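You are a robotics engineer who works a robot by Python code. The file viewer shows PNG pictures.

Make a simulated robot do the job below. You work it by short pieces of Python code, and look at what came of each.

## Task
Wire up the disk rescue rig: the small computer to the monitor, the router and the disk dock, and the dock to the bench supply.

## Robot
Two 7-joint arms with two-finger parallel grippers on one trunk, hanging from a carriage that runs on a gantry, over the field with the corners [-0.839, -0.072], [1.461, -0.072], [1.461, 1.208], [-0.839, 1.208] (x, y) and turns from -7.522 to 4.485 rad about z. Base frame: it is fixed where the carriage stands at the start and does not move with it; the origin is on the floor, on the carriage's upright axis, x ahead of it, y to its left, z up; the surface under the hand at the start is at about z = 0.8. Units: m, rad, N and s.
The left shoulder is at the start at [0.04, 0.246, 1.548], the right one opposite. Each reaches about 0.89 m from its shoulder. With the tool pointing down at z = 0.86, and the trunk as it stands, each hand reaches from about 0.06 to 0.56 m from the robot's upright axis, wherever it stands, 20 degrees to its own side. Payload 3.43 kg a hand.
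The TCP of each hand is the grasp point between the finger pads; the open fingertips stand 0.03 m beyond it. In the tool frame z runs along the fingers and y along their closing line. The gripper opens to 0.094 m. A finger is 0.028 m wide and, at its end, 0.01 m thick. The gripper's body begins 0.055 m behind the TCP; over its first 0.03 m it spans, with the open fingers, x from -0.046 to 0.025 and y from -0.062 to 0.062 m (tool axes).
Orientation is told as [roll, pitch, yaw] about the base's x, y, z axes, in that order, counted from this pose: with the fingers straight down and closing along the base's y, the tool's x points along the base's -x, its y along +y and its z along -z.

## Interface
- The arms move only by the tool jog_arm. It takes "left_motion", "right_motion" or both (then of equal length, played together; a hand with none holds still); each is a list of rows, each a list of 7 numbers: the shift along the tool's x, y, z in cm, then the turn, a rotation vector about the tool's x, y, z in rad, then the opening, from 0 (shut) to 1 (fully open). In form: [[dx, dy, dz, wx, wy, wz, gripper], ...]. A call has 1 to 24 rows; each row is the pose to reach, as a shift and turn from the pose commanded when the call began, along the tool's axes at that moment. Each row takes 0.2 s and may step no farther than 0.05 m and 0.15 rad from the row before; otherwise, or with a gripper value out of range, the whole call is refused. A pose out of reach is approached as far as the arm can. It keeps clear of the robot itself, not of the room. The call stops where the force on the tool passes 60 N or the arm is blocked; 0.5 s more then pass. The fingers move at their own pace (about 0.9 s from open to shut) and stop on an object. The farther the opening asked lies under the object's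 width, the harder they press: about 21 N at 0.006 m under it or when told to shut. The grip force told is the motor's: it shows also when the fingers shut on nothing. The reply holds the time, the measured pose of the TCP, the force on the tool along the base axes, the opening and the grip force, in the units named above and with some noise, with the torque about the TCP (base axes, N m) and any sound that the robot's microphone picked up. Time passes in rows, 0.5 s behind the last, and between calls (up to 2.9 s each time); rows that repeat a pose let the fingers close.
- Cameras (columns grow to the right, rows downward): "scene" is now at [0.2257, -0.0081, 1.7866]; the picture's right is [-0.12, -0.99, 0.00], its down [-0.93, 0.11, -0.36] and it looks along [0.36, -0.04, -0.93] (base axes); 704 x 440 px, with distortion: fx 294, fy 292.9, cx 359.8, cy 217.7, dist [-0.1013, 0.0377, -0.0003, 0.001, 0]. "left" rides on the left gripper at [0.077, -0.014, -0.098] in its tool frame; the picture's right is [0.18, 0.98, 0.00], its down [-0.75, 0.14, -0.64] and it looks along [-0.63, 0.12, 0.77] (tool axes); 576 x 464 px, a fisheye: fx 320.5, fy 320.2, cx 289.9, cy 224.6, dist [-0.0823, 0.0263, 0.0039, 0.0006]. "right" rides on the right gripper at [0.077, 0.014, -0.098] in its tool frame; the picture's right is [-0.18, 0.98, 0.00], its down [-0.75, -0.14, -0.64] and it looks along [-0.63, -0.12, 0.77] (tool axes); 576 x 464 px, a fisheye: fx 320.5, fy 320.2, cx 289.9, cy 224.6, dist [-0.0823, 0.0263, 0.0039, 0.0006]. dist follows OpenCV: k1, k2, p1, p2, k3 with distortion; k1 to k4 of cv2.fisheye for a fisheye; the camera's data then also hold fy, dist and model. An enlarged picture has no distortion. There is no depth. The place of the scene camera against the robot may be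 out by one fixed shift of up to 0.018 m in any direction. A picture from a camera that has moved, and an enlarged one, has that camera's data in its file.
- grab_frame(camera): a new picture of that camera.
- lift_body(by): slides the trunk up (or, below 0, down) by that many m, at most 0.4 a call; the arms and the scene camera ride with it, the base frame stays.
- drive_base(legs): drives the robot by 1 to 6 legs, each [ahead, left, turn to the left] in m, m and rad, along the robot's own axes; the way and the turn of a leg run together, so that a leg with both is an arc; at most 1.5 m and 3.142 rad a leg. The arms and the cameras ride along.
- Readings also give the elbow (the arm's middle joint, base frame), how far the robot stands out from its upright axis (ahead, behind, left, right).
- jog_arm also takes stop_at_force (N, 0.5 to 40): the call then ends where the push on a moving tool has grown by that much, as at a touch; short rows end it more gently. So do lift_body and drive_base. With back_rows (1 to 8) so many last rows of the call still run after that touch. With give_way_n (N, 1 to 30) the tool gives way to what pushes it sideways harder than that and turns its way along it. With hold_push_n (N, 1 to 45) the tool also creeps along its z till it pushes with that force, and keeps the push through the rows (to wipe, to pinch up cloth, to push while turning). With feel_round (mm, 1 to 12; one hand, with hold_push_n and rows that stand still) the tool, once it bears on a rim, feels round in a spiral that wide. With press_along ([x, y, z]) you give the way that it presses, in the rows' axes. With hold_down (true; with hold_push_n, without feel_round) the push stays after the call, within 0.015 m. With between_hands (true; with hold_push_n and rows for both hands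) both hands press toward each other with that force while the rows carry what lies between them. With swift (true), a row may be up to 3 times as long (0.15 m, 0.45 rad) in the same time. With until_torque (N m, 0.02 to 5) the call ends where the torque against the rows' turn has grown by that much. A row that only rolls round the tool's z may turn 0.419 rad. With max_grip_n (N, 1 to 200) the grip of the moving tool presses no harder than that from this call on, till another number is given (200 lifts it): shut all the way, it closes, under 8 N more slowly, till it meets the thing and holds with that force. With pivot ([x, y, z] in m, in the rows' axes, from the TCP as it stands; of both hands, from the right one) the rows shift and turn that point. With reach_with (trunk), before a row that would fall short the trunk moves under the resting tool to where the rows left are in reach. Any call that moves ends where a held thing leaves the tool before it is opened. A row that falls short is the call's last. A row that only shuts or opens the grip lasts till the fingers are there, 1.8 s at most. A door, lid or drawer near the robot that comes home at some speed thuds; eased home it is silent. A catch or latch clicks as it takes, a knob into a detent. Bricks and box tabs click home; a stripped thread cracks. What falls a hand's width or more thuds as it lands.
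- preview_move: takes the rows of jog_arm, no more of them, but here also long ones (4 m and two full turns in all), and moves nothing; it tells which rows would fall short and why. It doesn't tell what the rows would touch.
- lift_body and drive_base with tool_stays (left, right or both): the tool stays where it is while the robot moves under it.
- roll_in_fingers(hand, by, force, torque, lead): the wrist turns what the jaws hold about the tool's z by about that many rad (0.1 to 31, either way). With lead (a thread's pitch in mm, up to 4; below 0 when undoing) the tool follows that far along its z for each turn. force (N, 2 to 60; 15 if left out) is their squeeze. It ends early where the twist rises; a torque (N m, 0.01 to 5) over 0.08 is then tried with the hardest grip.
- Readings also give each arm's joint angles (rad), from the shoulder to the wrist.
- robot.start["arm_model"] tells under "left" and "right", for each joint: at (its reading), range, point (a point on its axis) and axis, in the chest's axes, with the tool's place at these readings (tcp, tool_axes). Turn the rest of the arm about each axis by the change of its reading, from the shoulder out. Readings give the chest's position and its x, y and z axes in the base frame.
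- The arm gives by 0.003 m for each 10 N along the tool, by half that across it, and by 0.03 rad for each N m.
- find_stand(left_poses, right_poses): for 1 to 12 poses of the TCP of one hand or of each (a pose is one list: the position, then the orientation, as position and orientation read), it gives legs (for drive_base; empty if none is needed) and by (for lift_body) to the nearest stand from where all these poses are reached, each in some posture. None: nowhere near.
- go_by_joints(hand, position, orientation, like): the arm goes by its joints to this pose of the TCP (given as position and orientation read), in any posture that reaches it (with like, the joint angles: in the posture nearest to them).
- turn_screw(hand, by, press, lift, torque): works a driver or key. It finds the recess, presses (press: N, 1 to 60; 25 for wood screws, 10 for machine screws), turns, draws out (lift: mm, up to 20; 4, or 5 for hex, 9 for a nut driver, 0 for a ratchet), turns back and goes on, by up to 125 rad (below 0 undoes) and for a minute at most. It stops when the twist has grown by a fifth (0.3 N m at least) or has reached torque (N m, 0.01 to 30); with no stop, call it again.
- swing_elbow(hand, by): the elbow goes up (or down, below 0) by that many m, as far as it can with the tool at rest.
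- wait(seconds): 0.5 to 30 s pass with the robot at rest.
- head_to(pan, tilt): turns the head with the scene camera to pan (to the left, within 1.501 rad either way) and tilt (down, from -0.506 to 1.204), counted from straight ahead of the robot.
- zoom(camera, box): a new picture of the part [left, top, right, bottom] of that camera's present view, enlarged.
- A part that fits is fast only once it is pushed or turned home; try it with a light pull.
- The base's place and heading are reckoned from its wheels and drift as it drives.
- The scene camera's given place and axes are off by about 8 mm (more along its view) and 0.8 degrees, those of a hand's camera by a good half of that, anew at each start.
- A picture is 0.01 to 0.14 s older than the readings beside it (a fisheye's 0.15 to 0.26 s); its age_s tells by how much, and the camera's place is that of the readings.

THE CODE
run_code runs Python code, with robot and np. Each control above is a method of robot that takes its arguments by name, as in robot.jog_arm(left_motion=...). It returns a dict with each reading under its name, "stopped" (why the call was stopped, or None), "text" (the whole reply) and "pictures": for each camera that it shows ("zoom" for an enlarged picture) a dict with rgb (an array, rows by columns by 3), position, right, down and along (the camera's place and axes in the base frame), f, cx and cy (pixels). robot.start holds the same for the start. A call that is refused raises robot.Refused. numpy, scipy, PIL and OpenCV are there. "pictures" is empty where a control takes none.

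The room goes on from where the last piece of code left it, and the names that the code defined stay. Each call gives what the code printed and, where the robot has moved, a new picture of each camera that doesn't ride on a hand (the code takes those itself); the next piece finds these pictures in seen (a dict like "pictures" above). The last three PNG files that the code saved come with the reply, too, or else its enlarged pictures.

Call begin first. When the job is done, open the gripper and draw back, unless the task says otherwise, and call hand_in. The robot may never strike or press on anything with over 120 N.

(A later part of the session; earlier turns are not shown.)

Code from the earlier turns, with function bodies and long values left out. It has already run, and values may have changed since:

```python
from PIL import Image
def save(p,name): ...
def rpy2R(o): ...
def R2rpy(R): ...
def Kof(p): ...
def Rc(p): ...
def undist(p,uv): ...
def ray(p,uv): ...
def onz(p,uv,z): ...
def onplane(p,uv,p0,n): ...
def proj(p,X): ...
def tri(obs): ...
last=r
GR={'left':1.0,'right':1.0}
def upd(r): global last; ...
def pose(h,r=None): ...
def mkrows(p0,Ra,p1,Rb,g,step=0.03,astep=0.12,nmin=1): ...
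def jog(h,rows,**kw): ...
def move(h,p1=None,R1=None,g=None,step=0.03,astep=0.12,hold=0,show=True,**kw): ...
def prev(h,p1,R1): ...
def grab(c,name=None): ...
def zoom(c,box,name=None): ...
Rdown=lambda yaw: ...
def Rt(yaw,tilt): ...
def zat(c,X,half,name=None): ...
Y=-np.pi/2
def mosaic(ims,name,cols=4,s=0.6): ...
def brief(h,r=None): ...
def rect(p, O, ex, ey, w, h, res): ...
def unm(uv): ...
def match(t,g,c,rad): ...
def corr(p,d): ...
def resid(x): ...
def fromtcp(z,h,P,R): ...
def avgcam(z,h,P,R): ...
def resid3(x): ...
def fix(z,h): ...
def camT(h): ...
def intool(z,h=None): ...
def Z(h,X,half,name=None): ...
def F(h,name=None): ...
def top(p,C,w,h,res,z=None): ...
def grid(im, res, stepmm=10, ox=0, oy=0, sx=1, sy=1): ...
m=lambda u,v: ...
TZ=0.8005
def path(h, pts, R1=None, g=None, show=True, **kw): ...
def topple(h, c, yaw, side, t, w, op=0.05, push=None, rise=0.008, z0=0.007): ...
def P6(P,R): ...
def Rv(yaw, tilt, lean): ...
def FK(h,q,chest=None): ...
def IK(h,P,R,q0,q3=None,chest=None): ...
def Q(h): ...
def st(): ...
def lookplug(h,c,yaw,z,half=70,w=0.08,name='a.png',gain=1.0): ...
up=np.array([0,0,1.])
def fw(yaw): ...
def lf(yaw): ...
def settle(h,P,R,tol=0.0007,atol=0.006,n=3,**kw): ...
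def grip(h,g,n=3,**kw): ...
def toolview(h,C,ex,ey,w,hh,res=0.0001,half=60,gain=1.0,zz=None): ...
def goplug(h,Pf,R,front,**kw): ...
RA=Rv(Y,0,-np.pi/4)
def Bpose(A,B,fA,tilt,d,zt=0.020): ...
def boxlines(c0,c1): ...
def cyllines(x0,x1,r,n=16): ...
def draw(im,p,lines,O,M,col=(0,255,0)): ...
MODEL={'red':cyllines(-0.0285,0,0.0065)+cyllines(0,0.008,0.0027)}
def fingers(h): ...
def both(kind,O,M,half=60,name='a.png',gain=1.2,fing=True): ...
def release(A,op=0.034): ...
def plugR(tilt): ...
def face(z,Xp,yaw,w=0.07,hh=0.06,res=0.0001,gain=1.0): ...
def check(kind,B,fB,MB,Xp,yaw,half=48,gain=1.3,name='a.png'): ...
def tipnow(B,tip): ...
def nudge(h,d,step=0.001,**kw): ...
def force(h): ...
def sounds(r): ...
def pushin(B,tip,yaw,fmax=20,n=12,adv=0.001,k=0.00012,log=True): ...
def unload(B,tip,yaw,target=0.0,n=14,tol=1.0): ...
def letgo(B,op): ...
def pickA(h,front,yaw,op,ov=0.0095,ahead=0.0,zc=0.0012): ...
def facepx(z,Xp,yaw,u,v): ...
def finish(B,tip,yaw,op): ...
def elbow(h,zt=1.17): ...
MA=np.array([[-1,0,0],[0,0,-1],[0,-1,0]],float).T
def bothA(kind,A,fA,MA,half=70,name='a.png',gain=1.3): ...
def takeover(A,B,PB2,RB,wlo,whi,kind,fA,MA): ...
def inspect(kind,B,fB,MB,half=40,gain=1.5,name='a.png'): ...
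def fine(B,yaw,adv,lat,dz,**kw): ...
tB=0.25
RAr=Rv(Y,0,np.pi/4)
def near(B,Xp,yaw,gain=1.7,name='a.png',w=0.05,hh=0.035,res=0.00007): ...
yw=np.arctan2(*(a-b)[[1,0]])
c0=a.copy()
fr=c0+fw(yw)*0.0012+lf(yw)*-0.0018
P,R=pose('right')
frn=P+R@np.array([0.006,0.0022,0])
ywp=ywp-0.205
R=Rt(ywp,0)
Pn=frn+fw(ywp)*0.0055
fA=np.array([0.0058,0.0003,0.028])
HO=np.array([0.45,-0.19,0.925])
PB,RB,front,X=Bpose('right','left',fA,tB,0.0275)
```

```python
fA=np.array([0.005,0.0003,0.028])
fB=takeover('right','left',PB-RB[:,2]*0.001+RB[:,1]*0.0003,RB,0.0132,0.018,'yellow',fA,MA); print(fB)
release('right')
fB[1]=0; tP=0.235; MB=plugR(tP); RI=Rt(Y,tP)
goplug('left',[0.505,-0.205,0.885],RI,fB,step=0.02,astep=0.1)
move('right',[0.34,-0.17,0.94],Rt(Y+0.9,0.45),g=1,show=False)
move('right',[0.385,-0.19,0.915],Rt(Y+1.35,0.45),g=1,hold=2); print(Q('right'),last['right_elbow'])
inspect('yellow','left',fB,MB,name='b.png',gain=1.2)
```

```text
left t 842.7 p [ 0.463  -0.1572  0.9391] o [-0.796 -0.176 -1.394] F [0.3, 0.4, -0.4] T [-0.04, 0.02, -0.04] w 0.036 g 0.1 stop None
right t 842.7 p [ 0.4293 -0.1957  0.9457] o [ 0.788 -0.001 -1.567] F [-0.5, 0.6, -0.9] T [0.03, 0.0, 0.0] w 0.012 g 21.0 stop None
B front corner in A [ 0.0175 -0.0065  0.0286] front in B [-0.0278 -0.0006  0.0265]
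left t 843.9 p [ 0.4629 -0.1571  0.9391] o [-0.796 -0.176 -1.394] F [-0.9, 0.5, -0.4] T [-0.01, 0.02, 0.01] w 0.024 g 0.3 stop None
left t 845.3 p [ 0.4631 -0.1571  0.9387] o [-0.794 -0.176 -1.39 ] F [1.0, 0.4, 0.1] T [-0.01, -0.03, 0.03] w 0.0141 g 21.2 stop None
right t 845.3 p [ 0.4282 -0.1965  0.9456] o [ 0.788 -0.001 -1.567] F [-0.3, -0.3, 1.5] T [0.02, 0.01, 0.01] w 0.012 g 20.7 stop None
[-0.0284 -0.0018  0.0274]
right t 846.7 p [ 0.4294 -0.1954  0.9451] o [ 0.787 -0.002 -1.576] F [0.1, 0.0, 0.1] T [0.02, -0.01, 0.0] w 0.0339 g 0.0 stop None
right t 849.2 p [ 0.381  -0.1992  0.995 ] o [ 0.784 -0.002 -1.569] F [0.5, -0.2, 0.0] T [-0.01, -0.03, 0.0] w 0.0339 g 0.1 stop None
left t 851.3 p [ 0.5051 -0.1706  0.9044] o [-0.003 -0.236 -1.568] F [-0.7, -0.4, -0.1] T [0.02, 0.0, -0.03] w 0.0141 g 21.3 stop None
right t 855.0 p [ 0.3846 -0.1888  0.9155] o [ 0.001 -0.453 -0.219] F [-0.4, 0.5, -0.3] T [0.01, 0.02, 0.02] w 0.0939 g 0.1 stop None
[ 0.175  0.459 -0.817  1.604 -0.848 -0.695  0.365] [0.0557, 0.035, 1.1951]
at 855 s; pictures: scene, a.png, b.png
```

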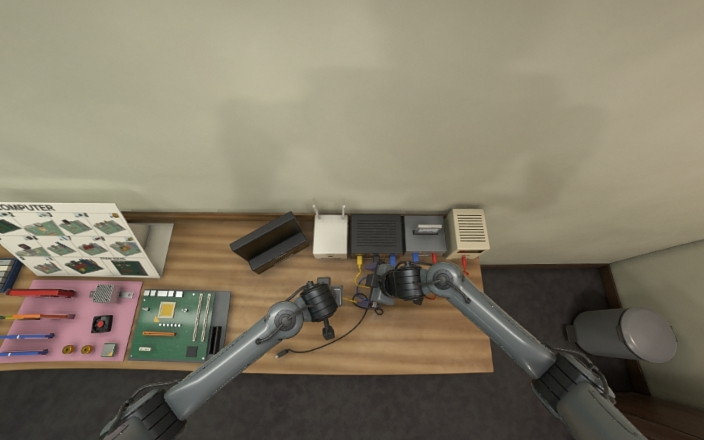

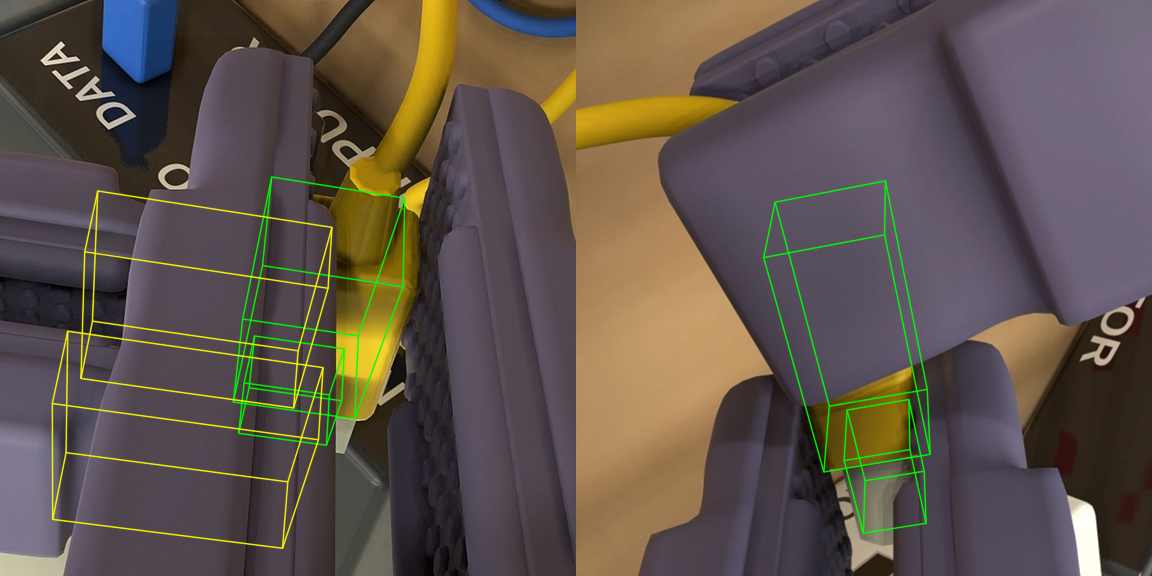

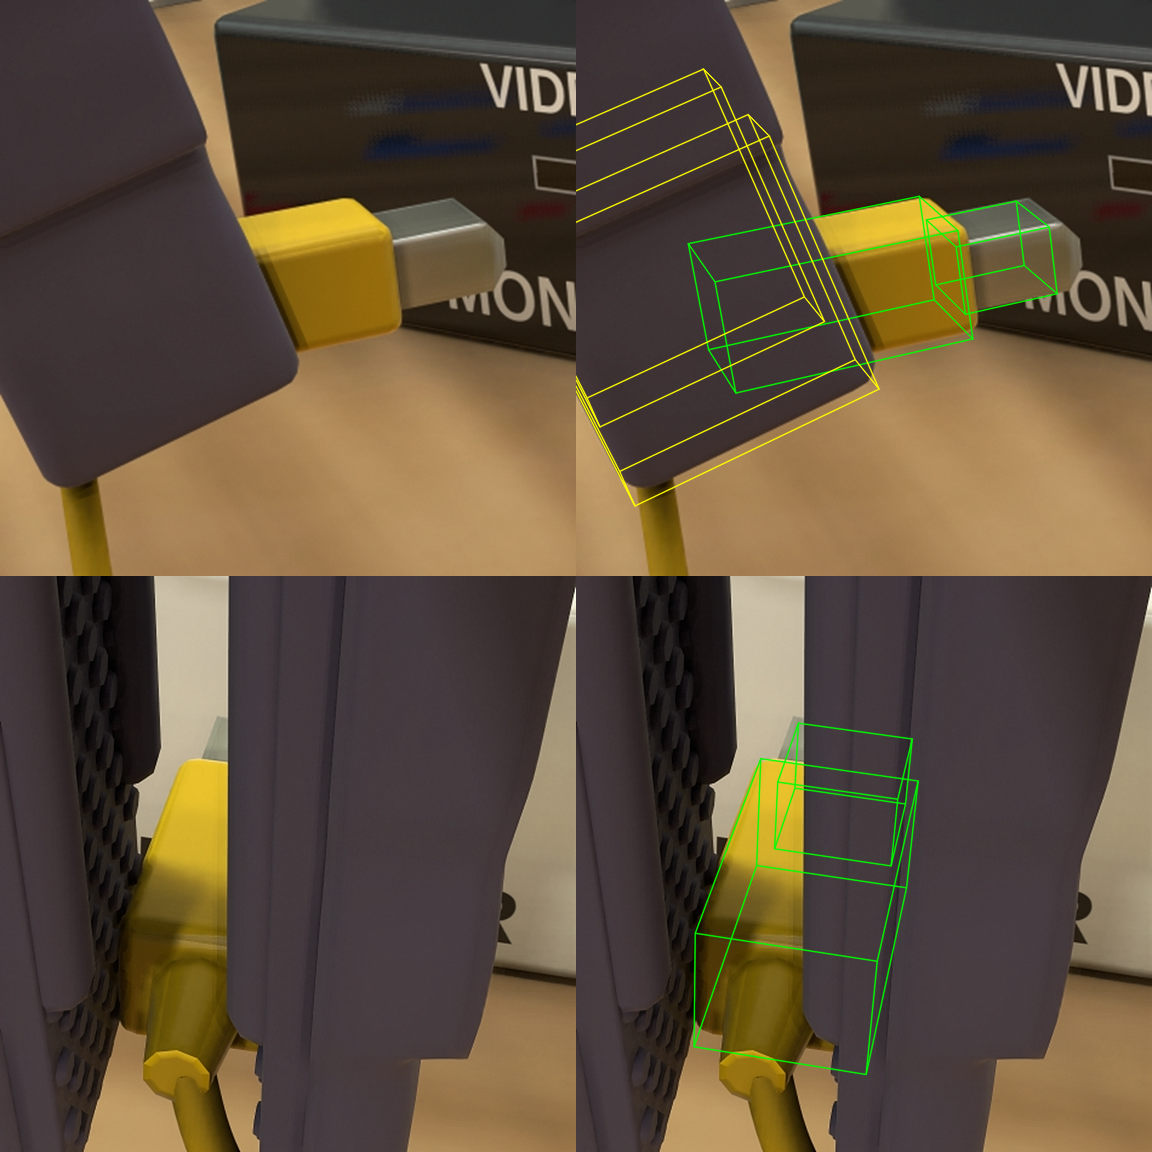

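```python
fB=fB+MB[:,0]*0.0008; tipB=fB+MB[:,0]*0.013
XP=np.array([0.5052,-0.291,0.8403]); yP=Y+0.01; RI=Rt(yP,tP)
move('right',XP+[-0.165,0.10,0.065],Rt(Y+1.0,0.45),hold=1,step=0.015); print(Q('right'),last['right_elbow'])
goplug('left',XP+[0.0,0.028,0.005],RI,tipB,step=0.01,stop_at_force=4)
goplug('left',XP+[-0.001,0.008,0.0],RI,tipB,step=0.004,stop_at_force=3,hold=2); print(tipnow('left',tipB),Q('left'))
near('left',XP,Y,w=0.06,hh=0.04,gain=1.1)
z=Z('right',XP,70); Image.fromarray(face(z,XP-up*0.005,Y,0.11,0.08,gain=1.1)).save('b.png')
```

```text
right t 856.5 p [ 0.3395 -0.1911  0.9059] o [-0.003 -0.455 -0.574] F [0.3, -0.2, 0.0] T [0.01, -0.03, -0.01] w 0.0939 g 0.0 stop None
[ 0.024  0.532 -0.747  1.688 -0.593 -0.735  0.461] [0.0317, 0.0785, 1.1991]
left t 859.2 p [ 0.5064 -0.2134  0.8649] o [ 0.001 -0.236 -1.561] F [-0.4, -0.5, -0.3] T [0.03, 0.01, 0.0] w 0.0141 g 21.2 stop None
left t 860.9 p [ 0.5022 -0.2363  0.8618] o [ 0.001 -0.236 -1.561] F [-0.1, -0.4, 0.9] T [0.0, 0.0, 0.0] w 0.0141 g 20.9 stop None
[ 0.5027 -0.2841  0.8418] [ 0.15   0.248 -0.846  1.381 -0.229 -1.129  1.072]
left per mm advance: lateral -0.14 up 0.62 dist 0.149
right per mm advance: lateral -1.43 up 0.67 dist 0.174
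at 861 s; pictures: scene, a.png, b.png
```

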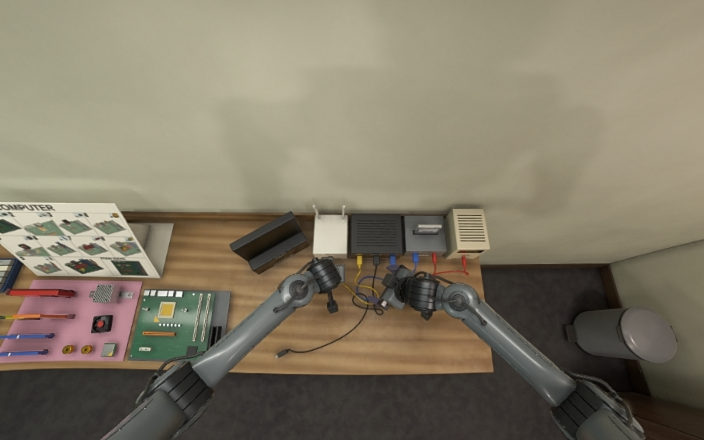

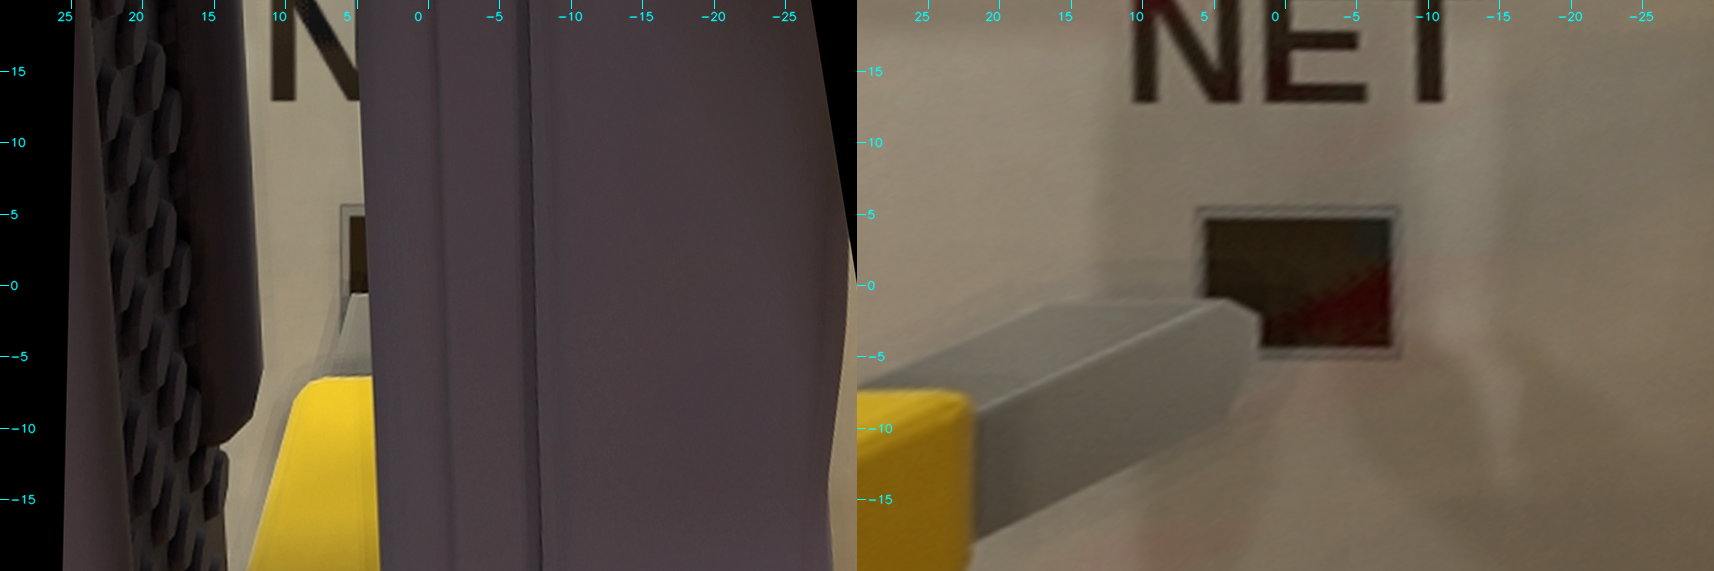

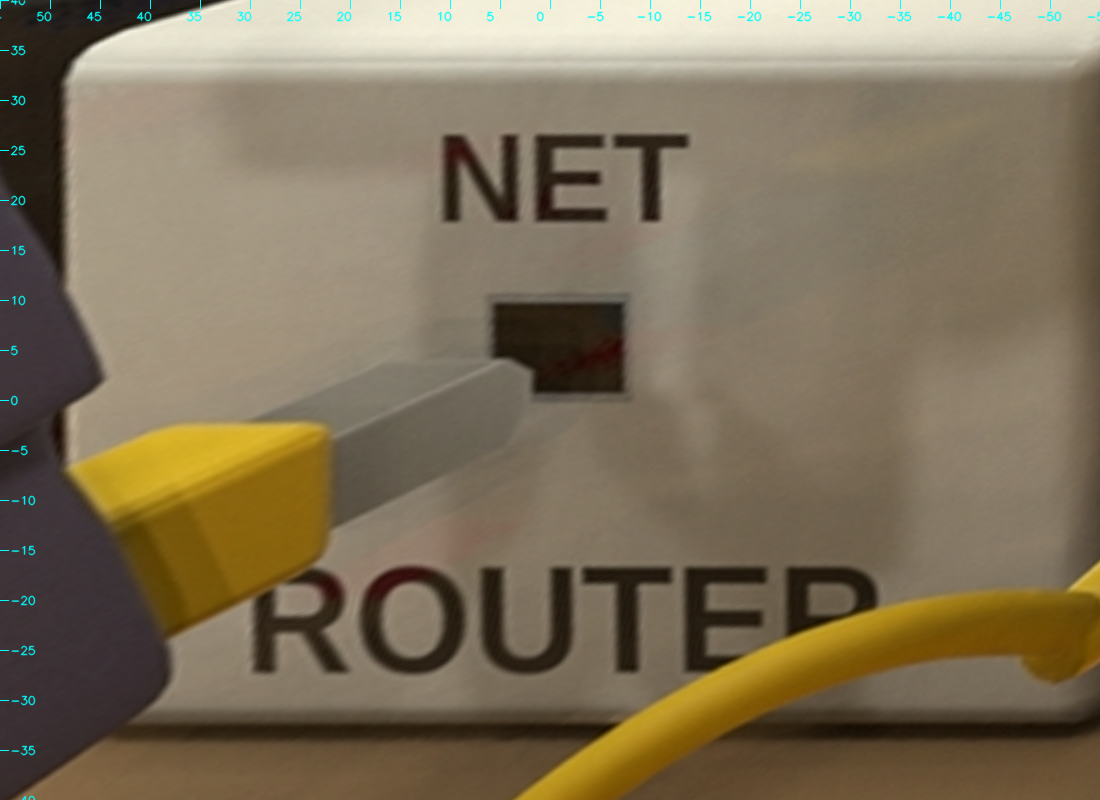

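```python
fine('left',Y,4.5,1.3,-0.7,stop_at_force=3)
near('left',XP,Y,gain=1.1)
```

```text
left t 862.5 p [ 0.5027 -0.2411  0.8595] o [ 0.001 -0.236 -1.561] F [0.0, -0.3, 1.4] T [0.0, -0.01, 0.01] w 0.0141 g 21.0 stop None
left per mm advance: lateral -0.14 up 0.63 dist 0.144
right per mm advance: lateral -1.43 up 0.67 dist 0.174
at 863 s; pictures: scene, a.png
```

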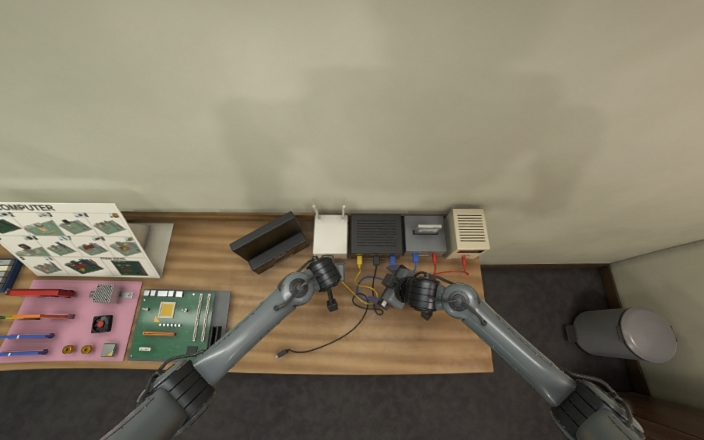

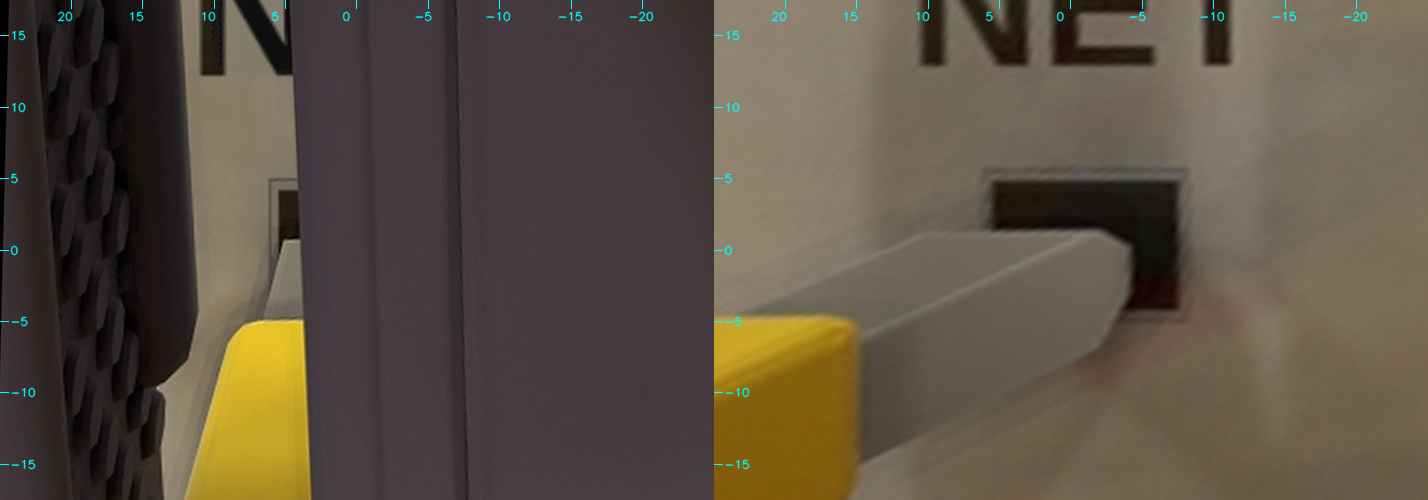

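```python
fine('left',Y,5.5,0.6,0.4,stop_at_force=4); print(force('left'),tipnow('left',tipB))
near('left',XP,Y,gain=1.1)
```

```text
left t 864.2 p [ 0.5042 -0.2443  0.8603] o [ 0.001 -0.238 -1.561] F [0.0, -1.2, 0.1] T [0.0, 0.0, 0.0] w 0.0141 g 20.8 stop stopped in row 6 (left hand): the force on the tool changed by as much as was asked; the commanded pose now lies on the row's line, as far along as the tool got
   >> stopped in row 6 (left hand): the force on the tool changed by as much as was asked; the commanded pose now lies on the row's line, as far along as the tool got
(array([ 0.3, -0.2,  1.9]), array([-0.02,  0.  ,  0.01])) [ 0.5047 -0.2921  0.8404]
left per mm advance: lateral -0.13 up 0.65 dist 0.141
right per mm advance: lateral -1.43 up 0.67 dist 0.174
at 865 s; pictures: scene, a.png
```

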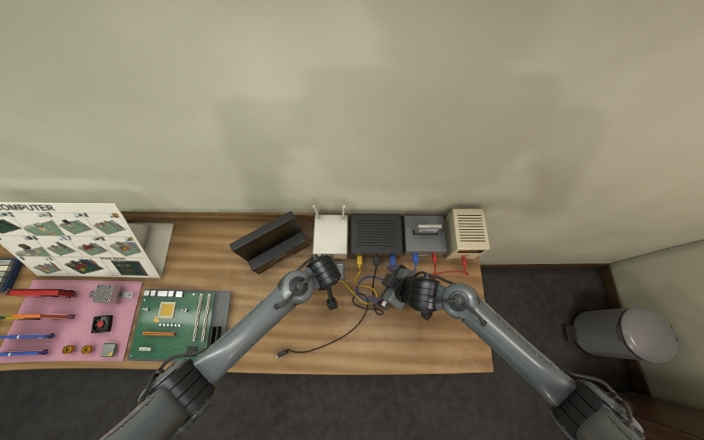

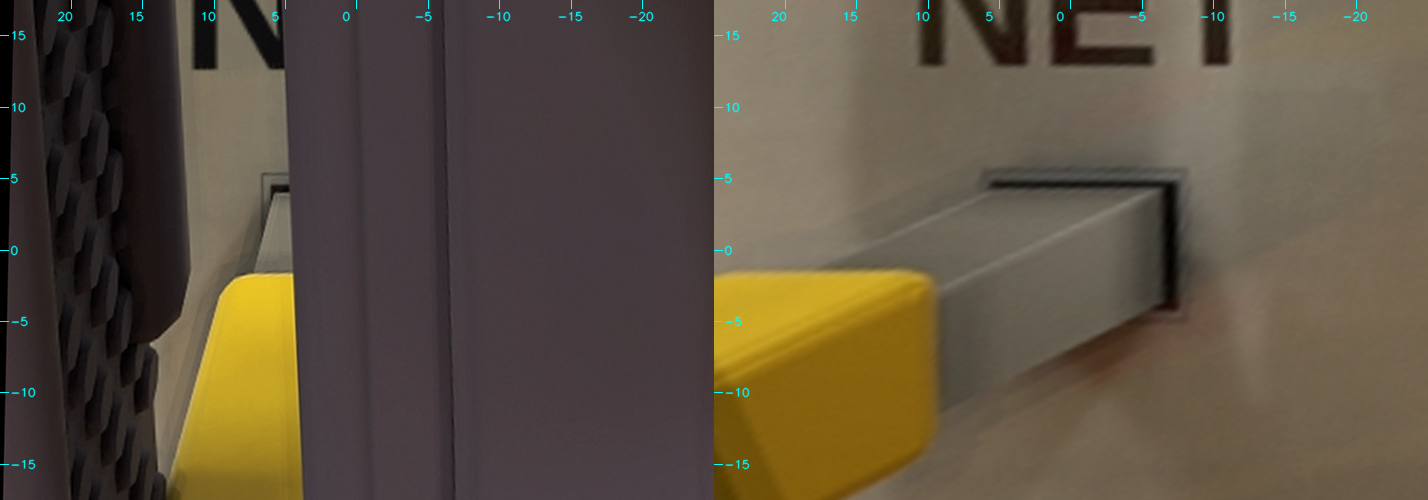

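```python
def pushin(B,tip,yaw,fmax=20,n=12,adv=0.001,k=0.00012,maxtravel=0.014):
    X=fw(yaw); f,t=force(B); t0=tipnow(B,tip)
    for i in range(n):
        lat=f-X*(f@X); P,R=pose(B)
        d=X*adv+np.clip(lat*k,-0.0006,0.0006)
        r=jog(B,[list(R.T@d*100*s)+[0,0,0,GR[B]] for s in (0.5,1,1,1)]); s1=sounds(r)
        f,t=force(B); s1+=sounds(last); tr=(tipnow(B,tip)-t0)@X
        print(i,'push %.1f'%(-f@X),'side %.1f up %.1f'%(f@lf(yaw),f[2]),'T',t,'travel %.1f'%(tr*1000),'w',last[B+'_width'],s1)
        if -f@X>fmax or r['stopped'] or tr>maxtravel: break
pushin('left',tipB,Y,fmax=17,n=28,adv=0.0013,k=0.00015,maxtravel=0.0145)
near('left',XP,Y,gain=1.1)
```

```text
0 push 2.4 side 0.6 up 0.9 T [0.01 0.01 0.  ] travel 1.8 w 0.0141 []
1 push 2.1 side -0.5 up 0.5 T [0.01 0.04 0.  ] travel 1.9 w 0.0141 []
2 push 3.5 side 0.5 up 0.7 T [ 0.03 -0.02  0.  ] travel 2.3 w 0.0141 []
3 push 3.0 side -0.6 up 0.5 T [0.05 0.05 0.  ] travel 4.6 w 0.0141 []
4 push 3.2 side -0.9 up 0.2 T [ 0.09 -0.02 -0.01] travel 4.7 w 0.0141 []
5 push 4.7 side 0.0 up -0.2 T [0.09 0.   0.02] travel 5.0 w 0.0141 []
6 push 6.0 side -0.5 up 1.5 T [ 0.1   0.01 -0.01] travel 5.4 w 0.0141 []
7 push 7.2 side 0.6 up 1.4 T [0.09 0.01 0.01] travel 7.3 w 0.0141 []
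8 push 8.9 side -0.3 up 2.1 T [ 0.09 -0.02 -0.01] travel 6.8 w 0.0141 []
9 push 9.6 side 0.4 up 2.2 T [ 0.09 -0.01  0.  ] travel 7.0 w 0.0141 []
10 push 8.4 side 0.4 up 0.9 T [ 0.17 -0.03 -0.02] travel 9.3 w 0.0141 []
11 push 11.0 side -0.7 up 0.9 T [0.17 0.01 0.03] travel 9.4 w 0.0141 []
12 push 9.5 side -0.2 up -0.2 T [ 0.24 -0.03  0.  ] travel 11.4 w 0.0141 ['heard: snap']
13 push 9.0 side 0.2 up -0.9 T [ 0.19 -0.04  0.03] travel 12.5 w 0.0141 []
14 push 11.4 side -0.8 up 0.4 T [ 0.2  -0.01 -0.02] travel 12.6 w 0.0141 []
15 push 14.0 side 0.4 up 2.3 T [ 0.15  0.01 -0.02] travel 12.7 w 0.0141 []
16 push 16.8 side 1.0 up 3.2 T [ 0.15 -0.05  0.  ] travel 12.8 w 0.0141 []
17 push 18.3 side 0.5 up 3.3 T [ 0.18 -0.01  0.02] travel 12.8 w 0.0141 []
left per mm advance: lateral -0.15 up 0.73 dist 0.127
right per mm advance: lateral -1.41 up 0.65 dist 0.177
at 890 s; pictures: scene, a.png
```

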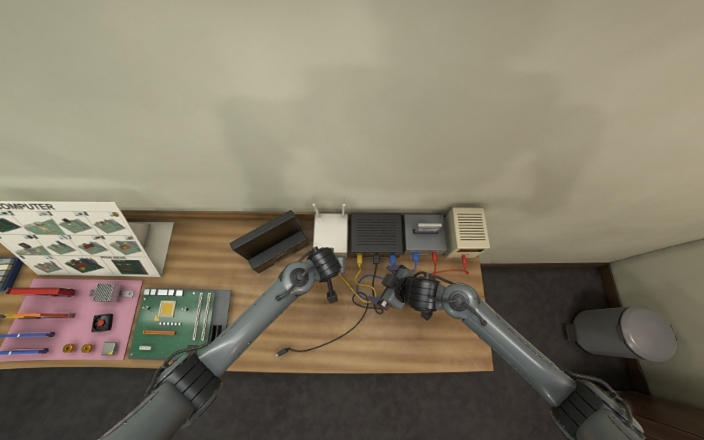

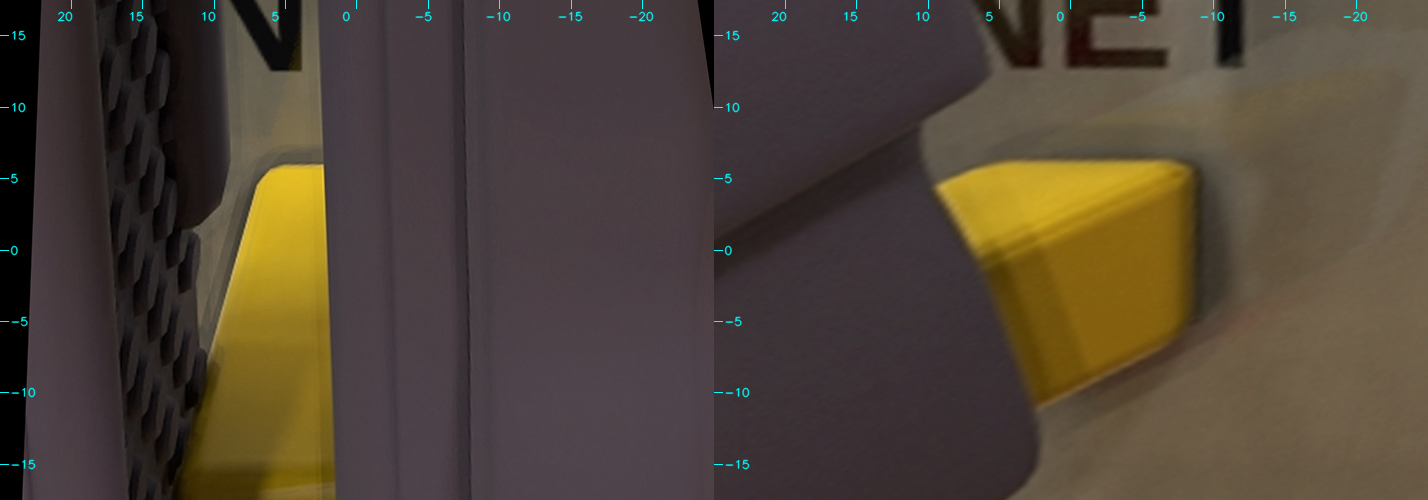

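```python
finish('left',tipB,Y,0.029)
move('left',[0.66,-0.10,0.96],Rt(Y,0.2),show=False); elbow('left',1.19)
z=Z('right',XP+[0,0.02,0],70,'c.png')
move('right',[0.22,-0.14,0.98],Rt(Y,0.3),show=False); elbow('right',1.19)
r=upd(robot.drive_base(legs=[[0.0,0.17,0]],tool_stays='left')); st()
fl=F('left','b.png')
```

```text
push 10.1 side -0.5 up 0.7 tip [ 0.5044 -0.3048  0.8391] []
 push 6.0 side -0.7 up 0.0 tip [ 0.5043 -0.3048  0.8392] []
 push 2.3 side -0.5 up 0.6 tip [ 0.5044 -0.3048  0.8393] []
 push 2.4 side -1.1 up 0.9 tip [ 0.5044 -0.3048  0.8393] []
 push 2.7 side -0.3 up -1.3 tip [ 0.5044 -0.3048  0.8397] []
 push 2.7 side -0.4 up -0.9 tip [ 0.5044 -0.3049  0.8425] []
 push 0.9 side 0.3 up -1.1 tip [ 0.5051 -0.3033  0.8444] []
 push -3.5 side 0.1 up -0.3 tip [ 0.5051 -0.3031  0.8449] []
 push 2.1 side -0.2 up 1.3 tip [ 0.5041 -0.3037  0.8432] []
 push 4.7 side -0.5 up 0.4 tip [ 0.5038 -0.3037  0.8431] []
 push 4.1 side 0.3 up -0.5 tip [ 0.5037 -0.3038  0.8432] []
 push 1.1 side 0.0 up -0.3 tip [ 0.5039 -0.3038  0.8433] []
left t 910.5 p [ 0.5045 -0.2564  0.8644] o [ 0.004 -0.234 -1.56 ] F [0.2, 0.5, -0.1] T [-0.01, 0.01, 0.0] w 0.0289 g 0.0 stop None
left t 912.8 p [ 0.503  -0.2409  0.9339] o [ 0.003 -0.236 -1.56 ] F [-0.5, 0.7, 0.4] T [-0.03, -0.01, 0.02] w 0.0289 g 0.1 stop None
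[-0.571  0.321 -0.131  2.108 -0.457 -1.262  0.744] [0.7745, 0.2703, 1.2098]
[-0.536  0.298 -0.253  2.129 -0.002 -1.255  0.407] [0.0872, 0.2499, 1.2048]
left t 923.4 p [ 0.6612 -0.0994  0.9593] o [ 0.003 -0.202 -1.571] F [0.6, 0.2, 0.0] T [0.02, -0.01, 0.02] w 0.0289 g 0.1 stop None
   q [-0.07   0.443 -0.998  1.965  0.016 -1.449  1.028] elbow [0.965, 0.1313, 1.1841]
right t 923.4 p [ 0.3903 -0.1369  0.9792] o [ 0.001 -0.302 -1.572] F [0.6, 0.1, -0.9] T [-0.03, 0.03, -0.01] w 0.0939 g 0.0 stop None
   q [-0.534  0.302 -0.257  2.129 -0.002 -1.255  0.408] elbow [0.2573, 0.2524, 1.2076]
[0.5981, 0.1586, -1.554] [0.5978, 0.1579, 1.5003]
at 923 s; pictures: scene, c.png, b.png
```

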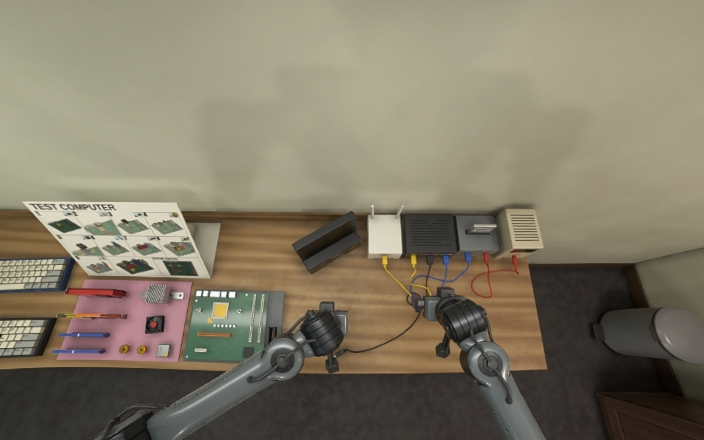

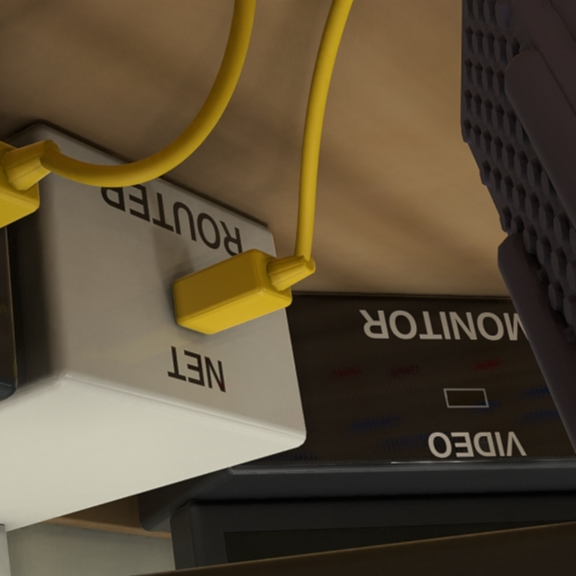

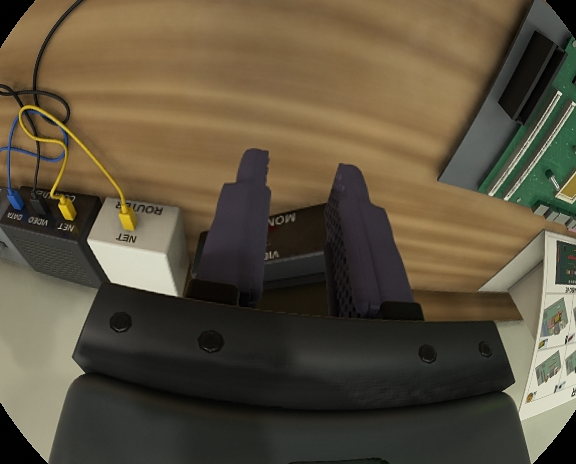

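```python
XM=np.array([0.6568,-0.2855,0.8405]); yM=Y+0.565
move('left',XM-fw(yM)*0.11+up*0.065,Rt(yM,0.45),g=1,hold=2); print(Q('left'),last['left_elbow'])
m1=Z('left',XM,110)
OBSM=XM-fw(yM-0.95)*0.19+up*0.055; ROBS=Rt(yM-0.95,0.5)
move('left',OBSM,ROBS,hold=2); print(Q('left'),last['left_elbow'])
m2=Z('left',XM,90); F('left','b.png')
Image.fromarray(np.vstack([face(m1,XM-up*0.008,yM,0.14,0.07,gain=1.6),face(m2,XM-up*0.008,yM,0.14,0.07,gain=1.6)])).save('a.png')
```

```text
left t 925.1 p [ 0.5981 -0.1929  0.905 ] o [ 0.003 -0.453 -1.001] F [0.0, 0.5, 1.1] T [0.0, 0.0, 0.02] w 0.0939 g 0.1 stop None
[ 0.356  0.159 -1.449  1.403  0.422 -1.464  1.545] [0.8717, -0.0001, 1.1853]
left t 927.3 p [ 0.7291 -0.1104  0.8957] o [-0.004 -0.498 -1.958] F [1.0, 0.1, 0.3] T [0.0, 0.02, 0.0] w 0.0939 g 0.1 stop None
[ 0.496  0.766 -1.838  1.85   0.295 -0.88   1.141] [1.0597, 0.0076, 1.2643]
at 927 s; pictures: scene, b.png, a.png
```

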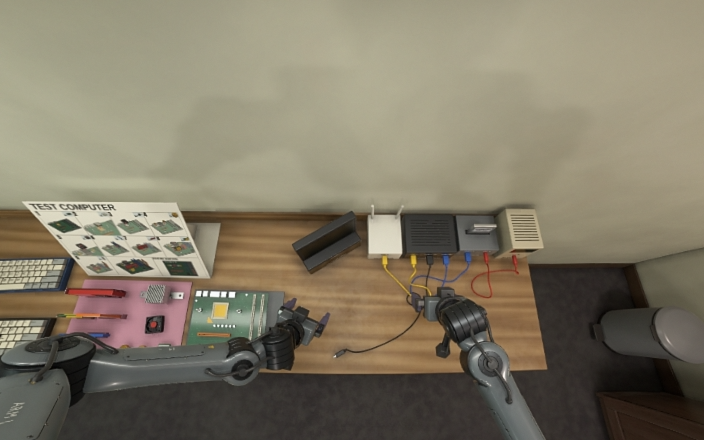

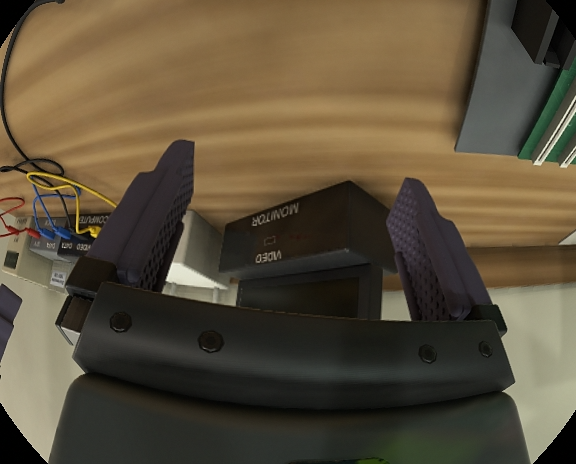

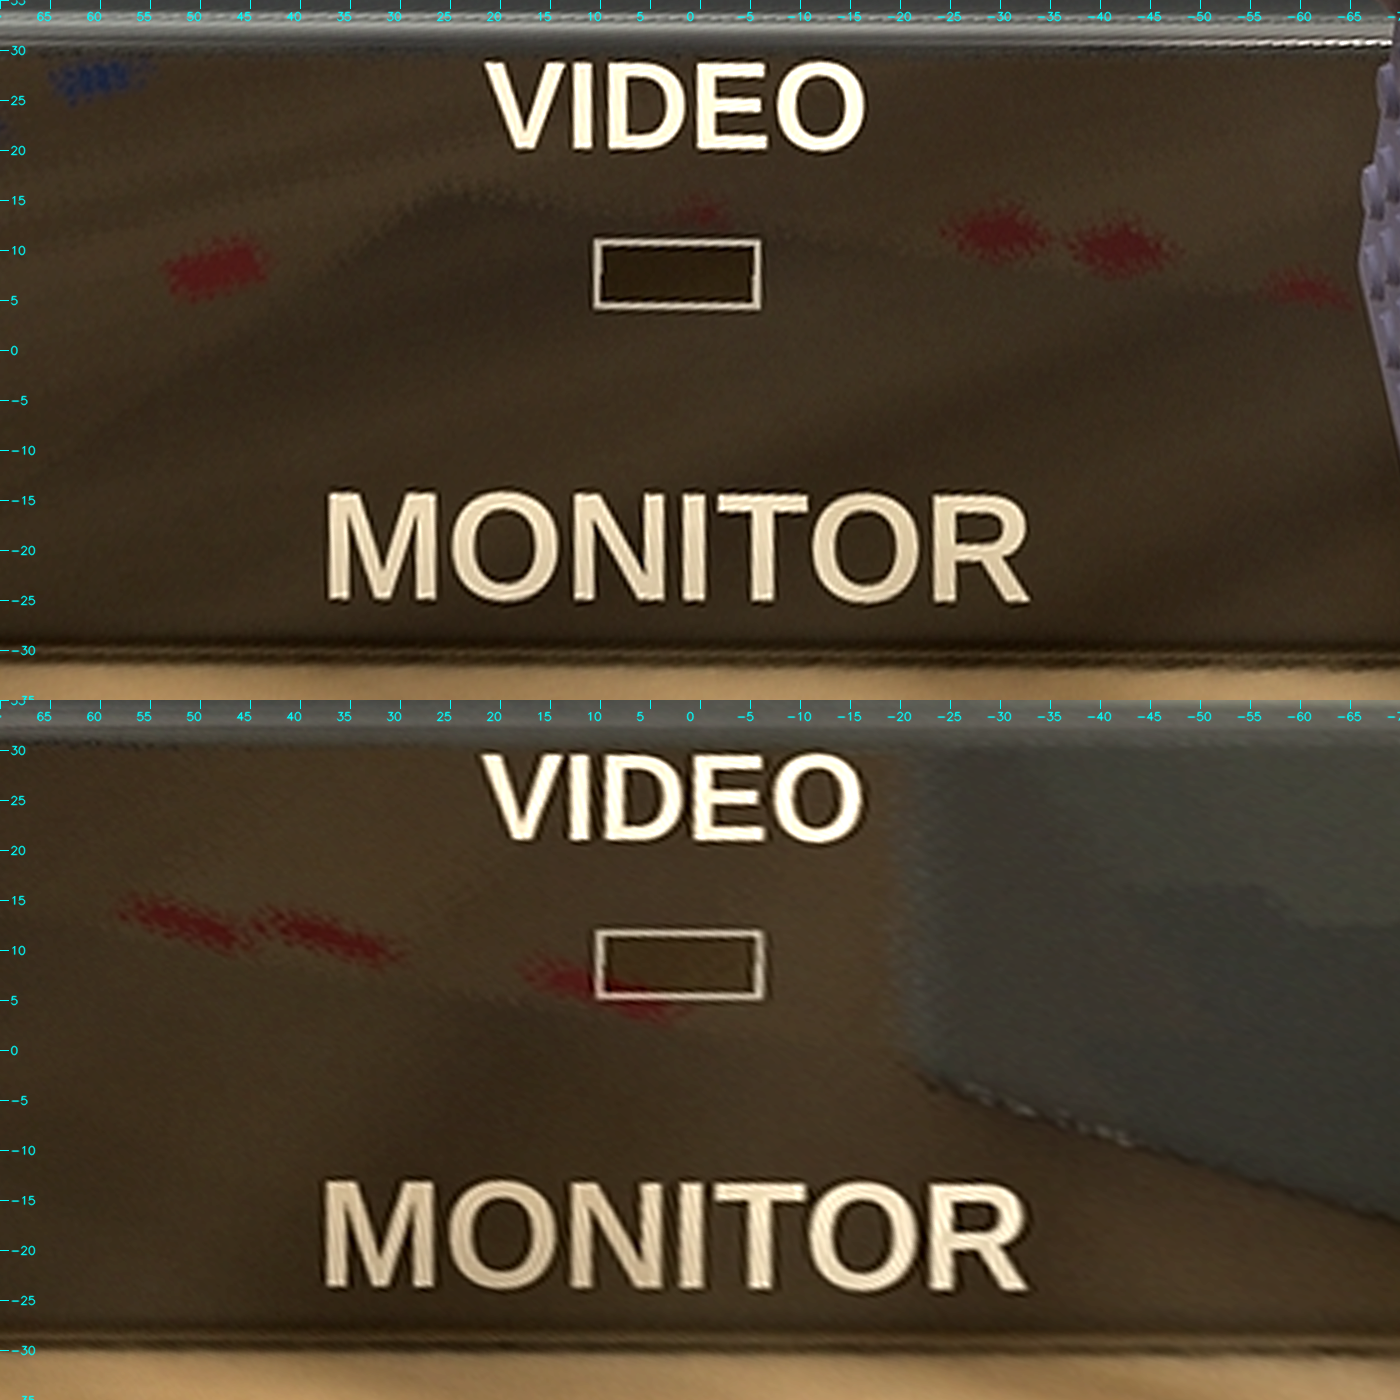

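```python
XM=XM+lf(yM)*0.0021-up*0.0001; yM=Y+0.558
move('left',[0.70,-0.08,0.93],Rt(Y,0.3),show=False); elbow('left',1.19)
move('right',[0.33,-0.15,0.98],Rt(Y,0.3),show=False)
yw=0.55; c0=np.array([0.651,0.0015,0])
move('left',[0.67,-0.03,0.915],Rt(-0.6,0.0),show=False); print(Q('left'),last['left_elbow'])
prev('left',c0+fw(yw)*0.006+up*0.895,Rt(yw,0))
move('left',c0+fw(yw)*0.006+up*0.895,Rt(yw,0),g=0.42,hold=2); print(Q('left'),last['left_elbow'])
zz=lookplug('left',c0,yw,TZ+0.0195,gain=1.6,w=0.1,half=80);
```

```text
[-0.11   0.553 -1.157  1.951  0.546 -1.239  0.677] [0.9995, 0.145, 1.1987]
[-0.333  0.237 -0.906  1.85   0.848 -1.403  1.035] [0.9011, 0.2143, 1.1777]
every row is in reach
left t 935.7 p [0.6565 0.005  0.8943] o [0.009 0.    0.546] F [0.0, 0.9, 0.0] T [-0.03, 0.01, 0.0] w 0.039 g 0.1 stop None
[-0.553 -0.089 -0.67   1.758  1.091 -1.127  1.618] [0.7938, 0.2786, 1.2045]
at 936 s; pictures: scene, a.png
```

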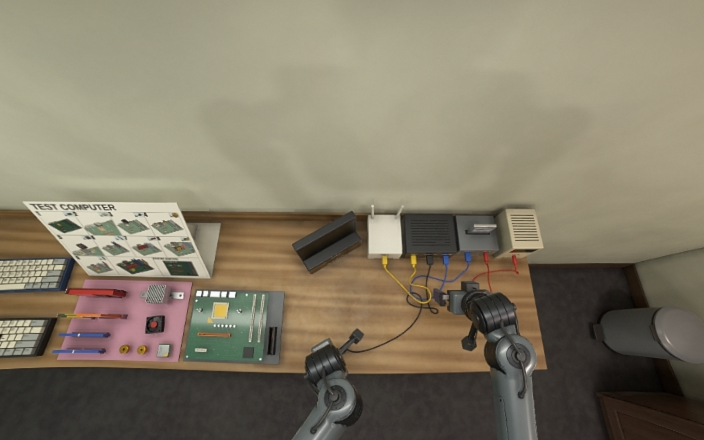

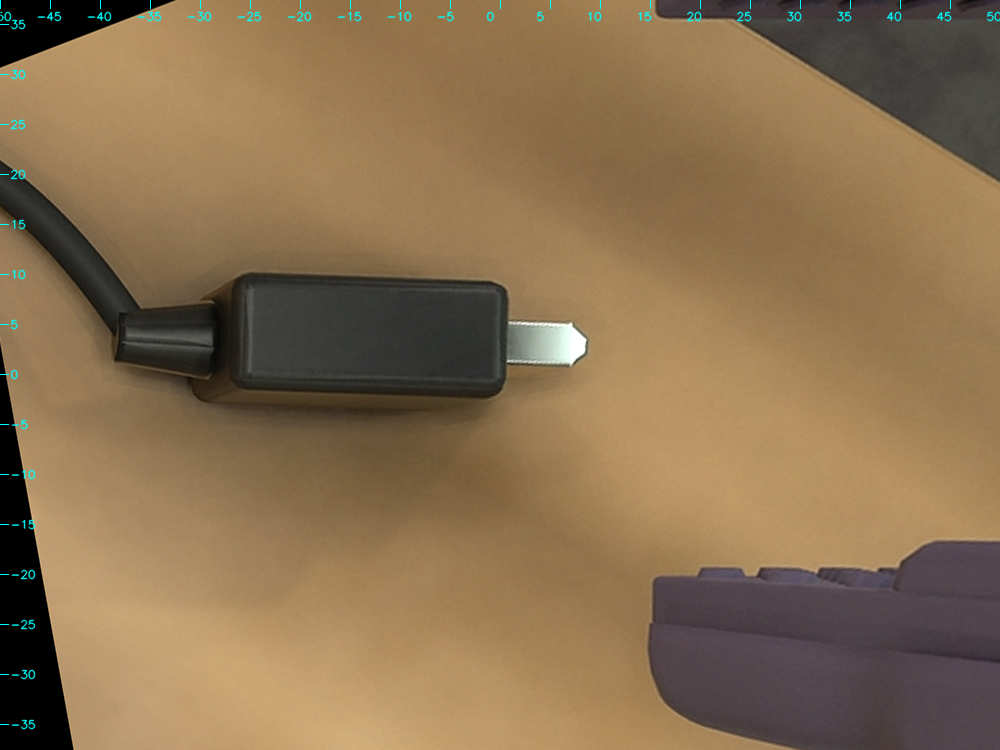

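```python
fr=c0+fw(yw)*0.0006+lf(yw)*0.0034; ywp=yw-0.033
P,R=pickA('left',fr,ywp,0.026,ov=0.0095,zc=0.003); print(Q('left'))
Image.fromarray(toolview('left',[0.015,0,0.0135],[-1,0,0],[0,-1,0],0.07,0.04,half=70,gain=1.8)).save('a.png')
```

```text
left t 940.1 p [0.6531 0.0076 0.834 ] o [ 0.004 -0.001  0.509] F [0.8, -0.4, -0.3] T [0.03, 0.01, -0.02] w 0.0263 g 0.0 stop None
[-0.55  -0.133 -0.545  1.571  0.756 -1.011  1.817]
at 940 s; pictures: scene, a.png
```

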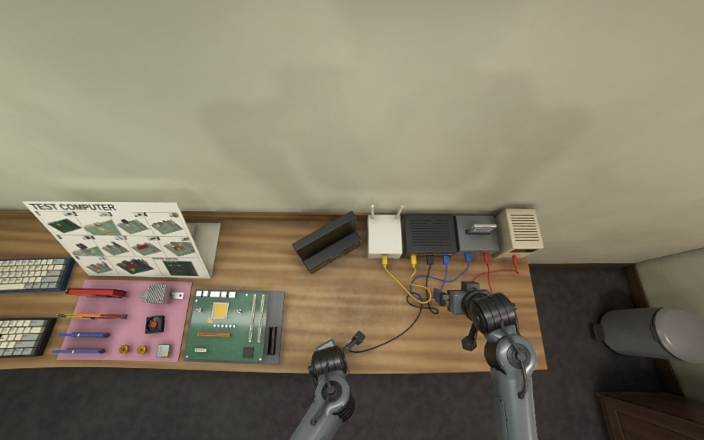

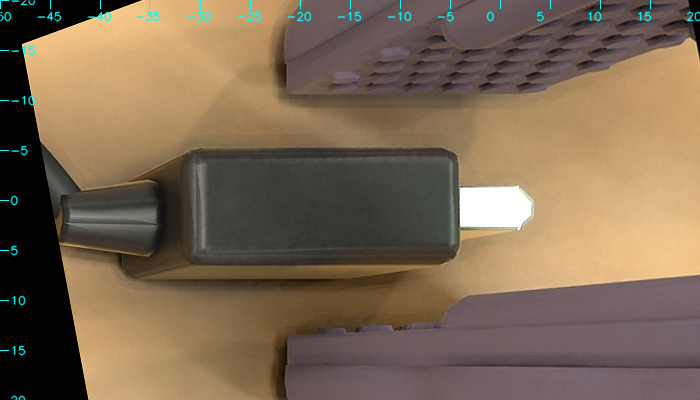

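```python
fine('left',ywp,1.0,-0.5,0)
grip('left',0,4)
move('left',pose('left')[0]+up*0.04-fw(0.7)*0.01,R,step=0.01)
fA=np.array([0.005,-0.0004,0.0232])
goplug('left',[0.66,-0.07,0.91],Rt(-0.4,0),fA,step=0.02,astep=0.08)
goplug('left',[0.64,-0.14,0.92],Rt(-1.3,0),fA,step=0.02,astep=0.08); print(Q('left'),last['left_elbow'])
Image.fromarray(toolview('left',[0.015,0,0.0135],[-1,0,0],[0,-1,0],0.07,0.04,half=70,gain=1.8)).save('b.png')
HO=np.array([0.60,-0.16,0.91])
prev('left',HO-RA@fA,RA)
goplug('left',HO,RA,fA,step=0.02,astep=0.08); print(Q('left'),last['left_elbow'])
MODEL['black']=boxlines((-0.0275,-0.01,-0.0058),(0,0.01,0.0058))+boxlines((0,-0.007,-0.00225),(0.0075,0.007,0.00225))
PB,RB,front,X=Bpose('left','right',fA,tB,0.028)
move('right',PB-RB[:,2]*0.10,RB,g=0.040/0.094)
move('right',PB-RB[:,2]*0.03,RB,step=0.012,hold=1); print(Q('right'),last['right_elbow'])
zs=bothA('black','left',fA,MA,gain=1.7)
```

```text
left t 941.0 p [0.6528 0.0071 0.8341] o [ 0.004 -0.002  0.512] F [0.2, -0.3, 0.0] T [0.04, 0.01, -0.02] w 0.0263 g 0.0 stop None
left t 942.6 p [0.6528 0.0072 0.834 ] o [ 0.004 -0.002  0.512] F [0.2, 0.4, 0.5] T [0.01, -0.01, -0.01] w 0.011 g 20.6 stop None
left t 944.0 p [0.6465 0.001  0.8733] o [0.003 0.    0.519] F [0.2, 1.2, -0.4] T [-0.01, 0.01, 0.0] w 0.011 g 20.9 stop None
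left t 946.9 p [ 0.6652 -0.071   0.9348] o [-0.006 -0.005 -0.398] F [-0.2, -0.2, -0.2] T [-0.05, 0.02, 0.01] w 0.011 g 21.5 stop None
left t 949.7 p [ 0.6405 -0.1447  0.9417] o [ 0.005  0.    -1.296] F [0.8, -1.1, -0.8] T [-0.01, 0.01, 0.04] w 0.0111 g 20.8 stop None
[-0.099  0.11  -0.775  1.726  0.454 -1.583  0.585] [0.8609, 0.1329, 1.1596]
every row is in reach
left t 954.1 p [ 0.6164 -0.1641  0.927 ] o [-0.789  0.003 -1.577] F [-0.3, -0.1, -0.7] T [-0.08, 0.04, 0.0] w 0.011 g 20.4 stop None
[-0.024  0.185 -0.326  1.452 -1.171 -0.555  1.407] [0.8968, 0.1034, 1.1663]
right t 957.0 p [ 0.518  -0.1024  0.9943] o [ 0.794 -0.173 -1.75 ] F [0.1, -0.6, -0.5] T [-0.02, 0.02, -0.03] w 0.0396 g 0.1 stop None
right t 958.6 p [ 0.5669 -0.1172  0.9447] o [ 0.797 -0.175 -1.758] F [-0.1, 0.5, -0.7] T [0.02, 0.01, 0.04] w 0.0396 g 0.1 stop None
[-0.438  0.127 -0.166  1.799 -0.876 -0.592  1.131] [0.3147, 0.2308, 1.1849]
at 959 s; pictures: scene, b.png, a.png
```

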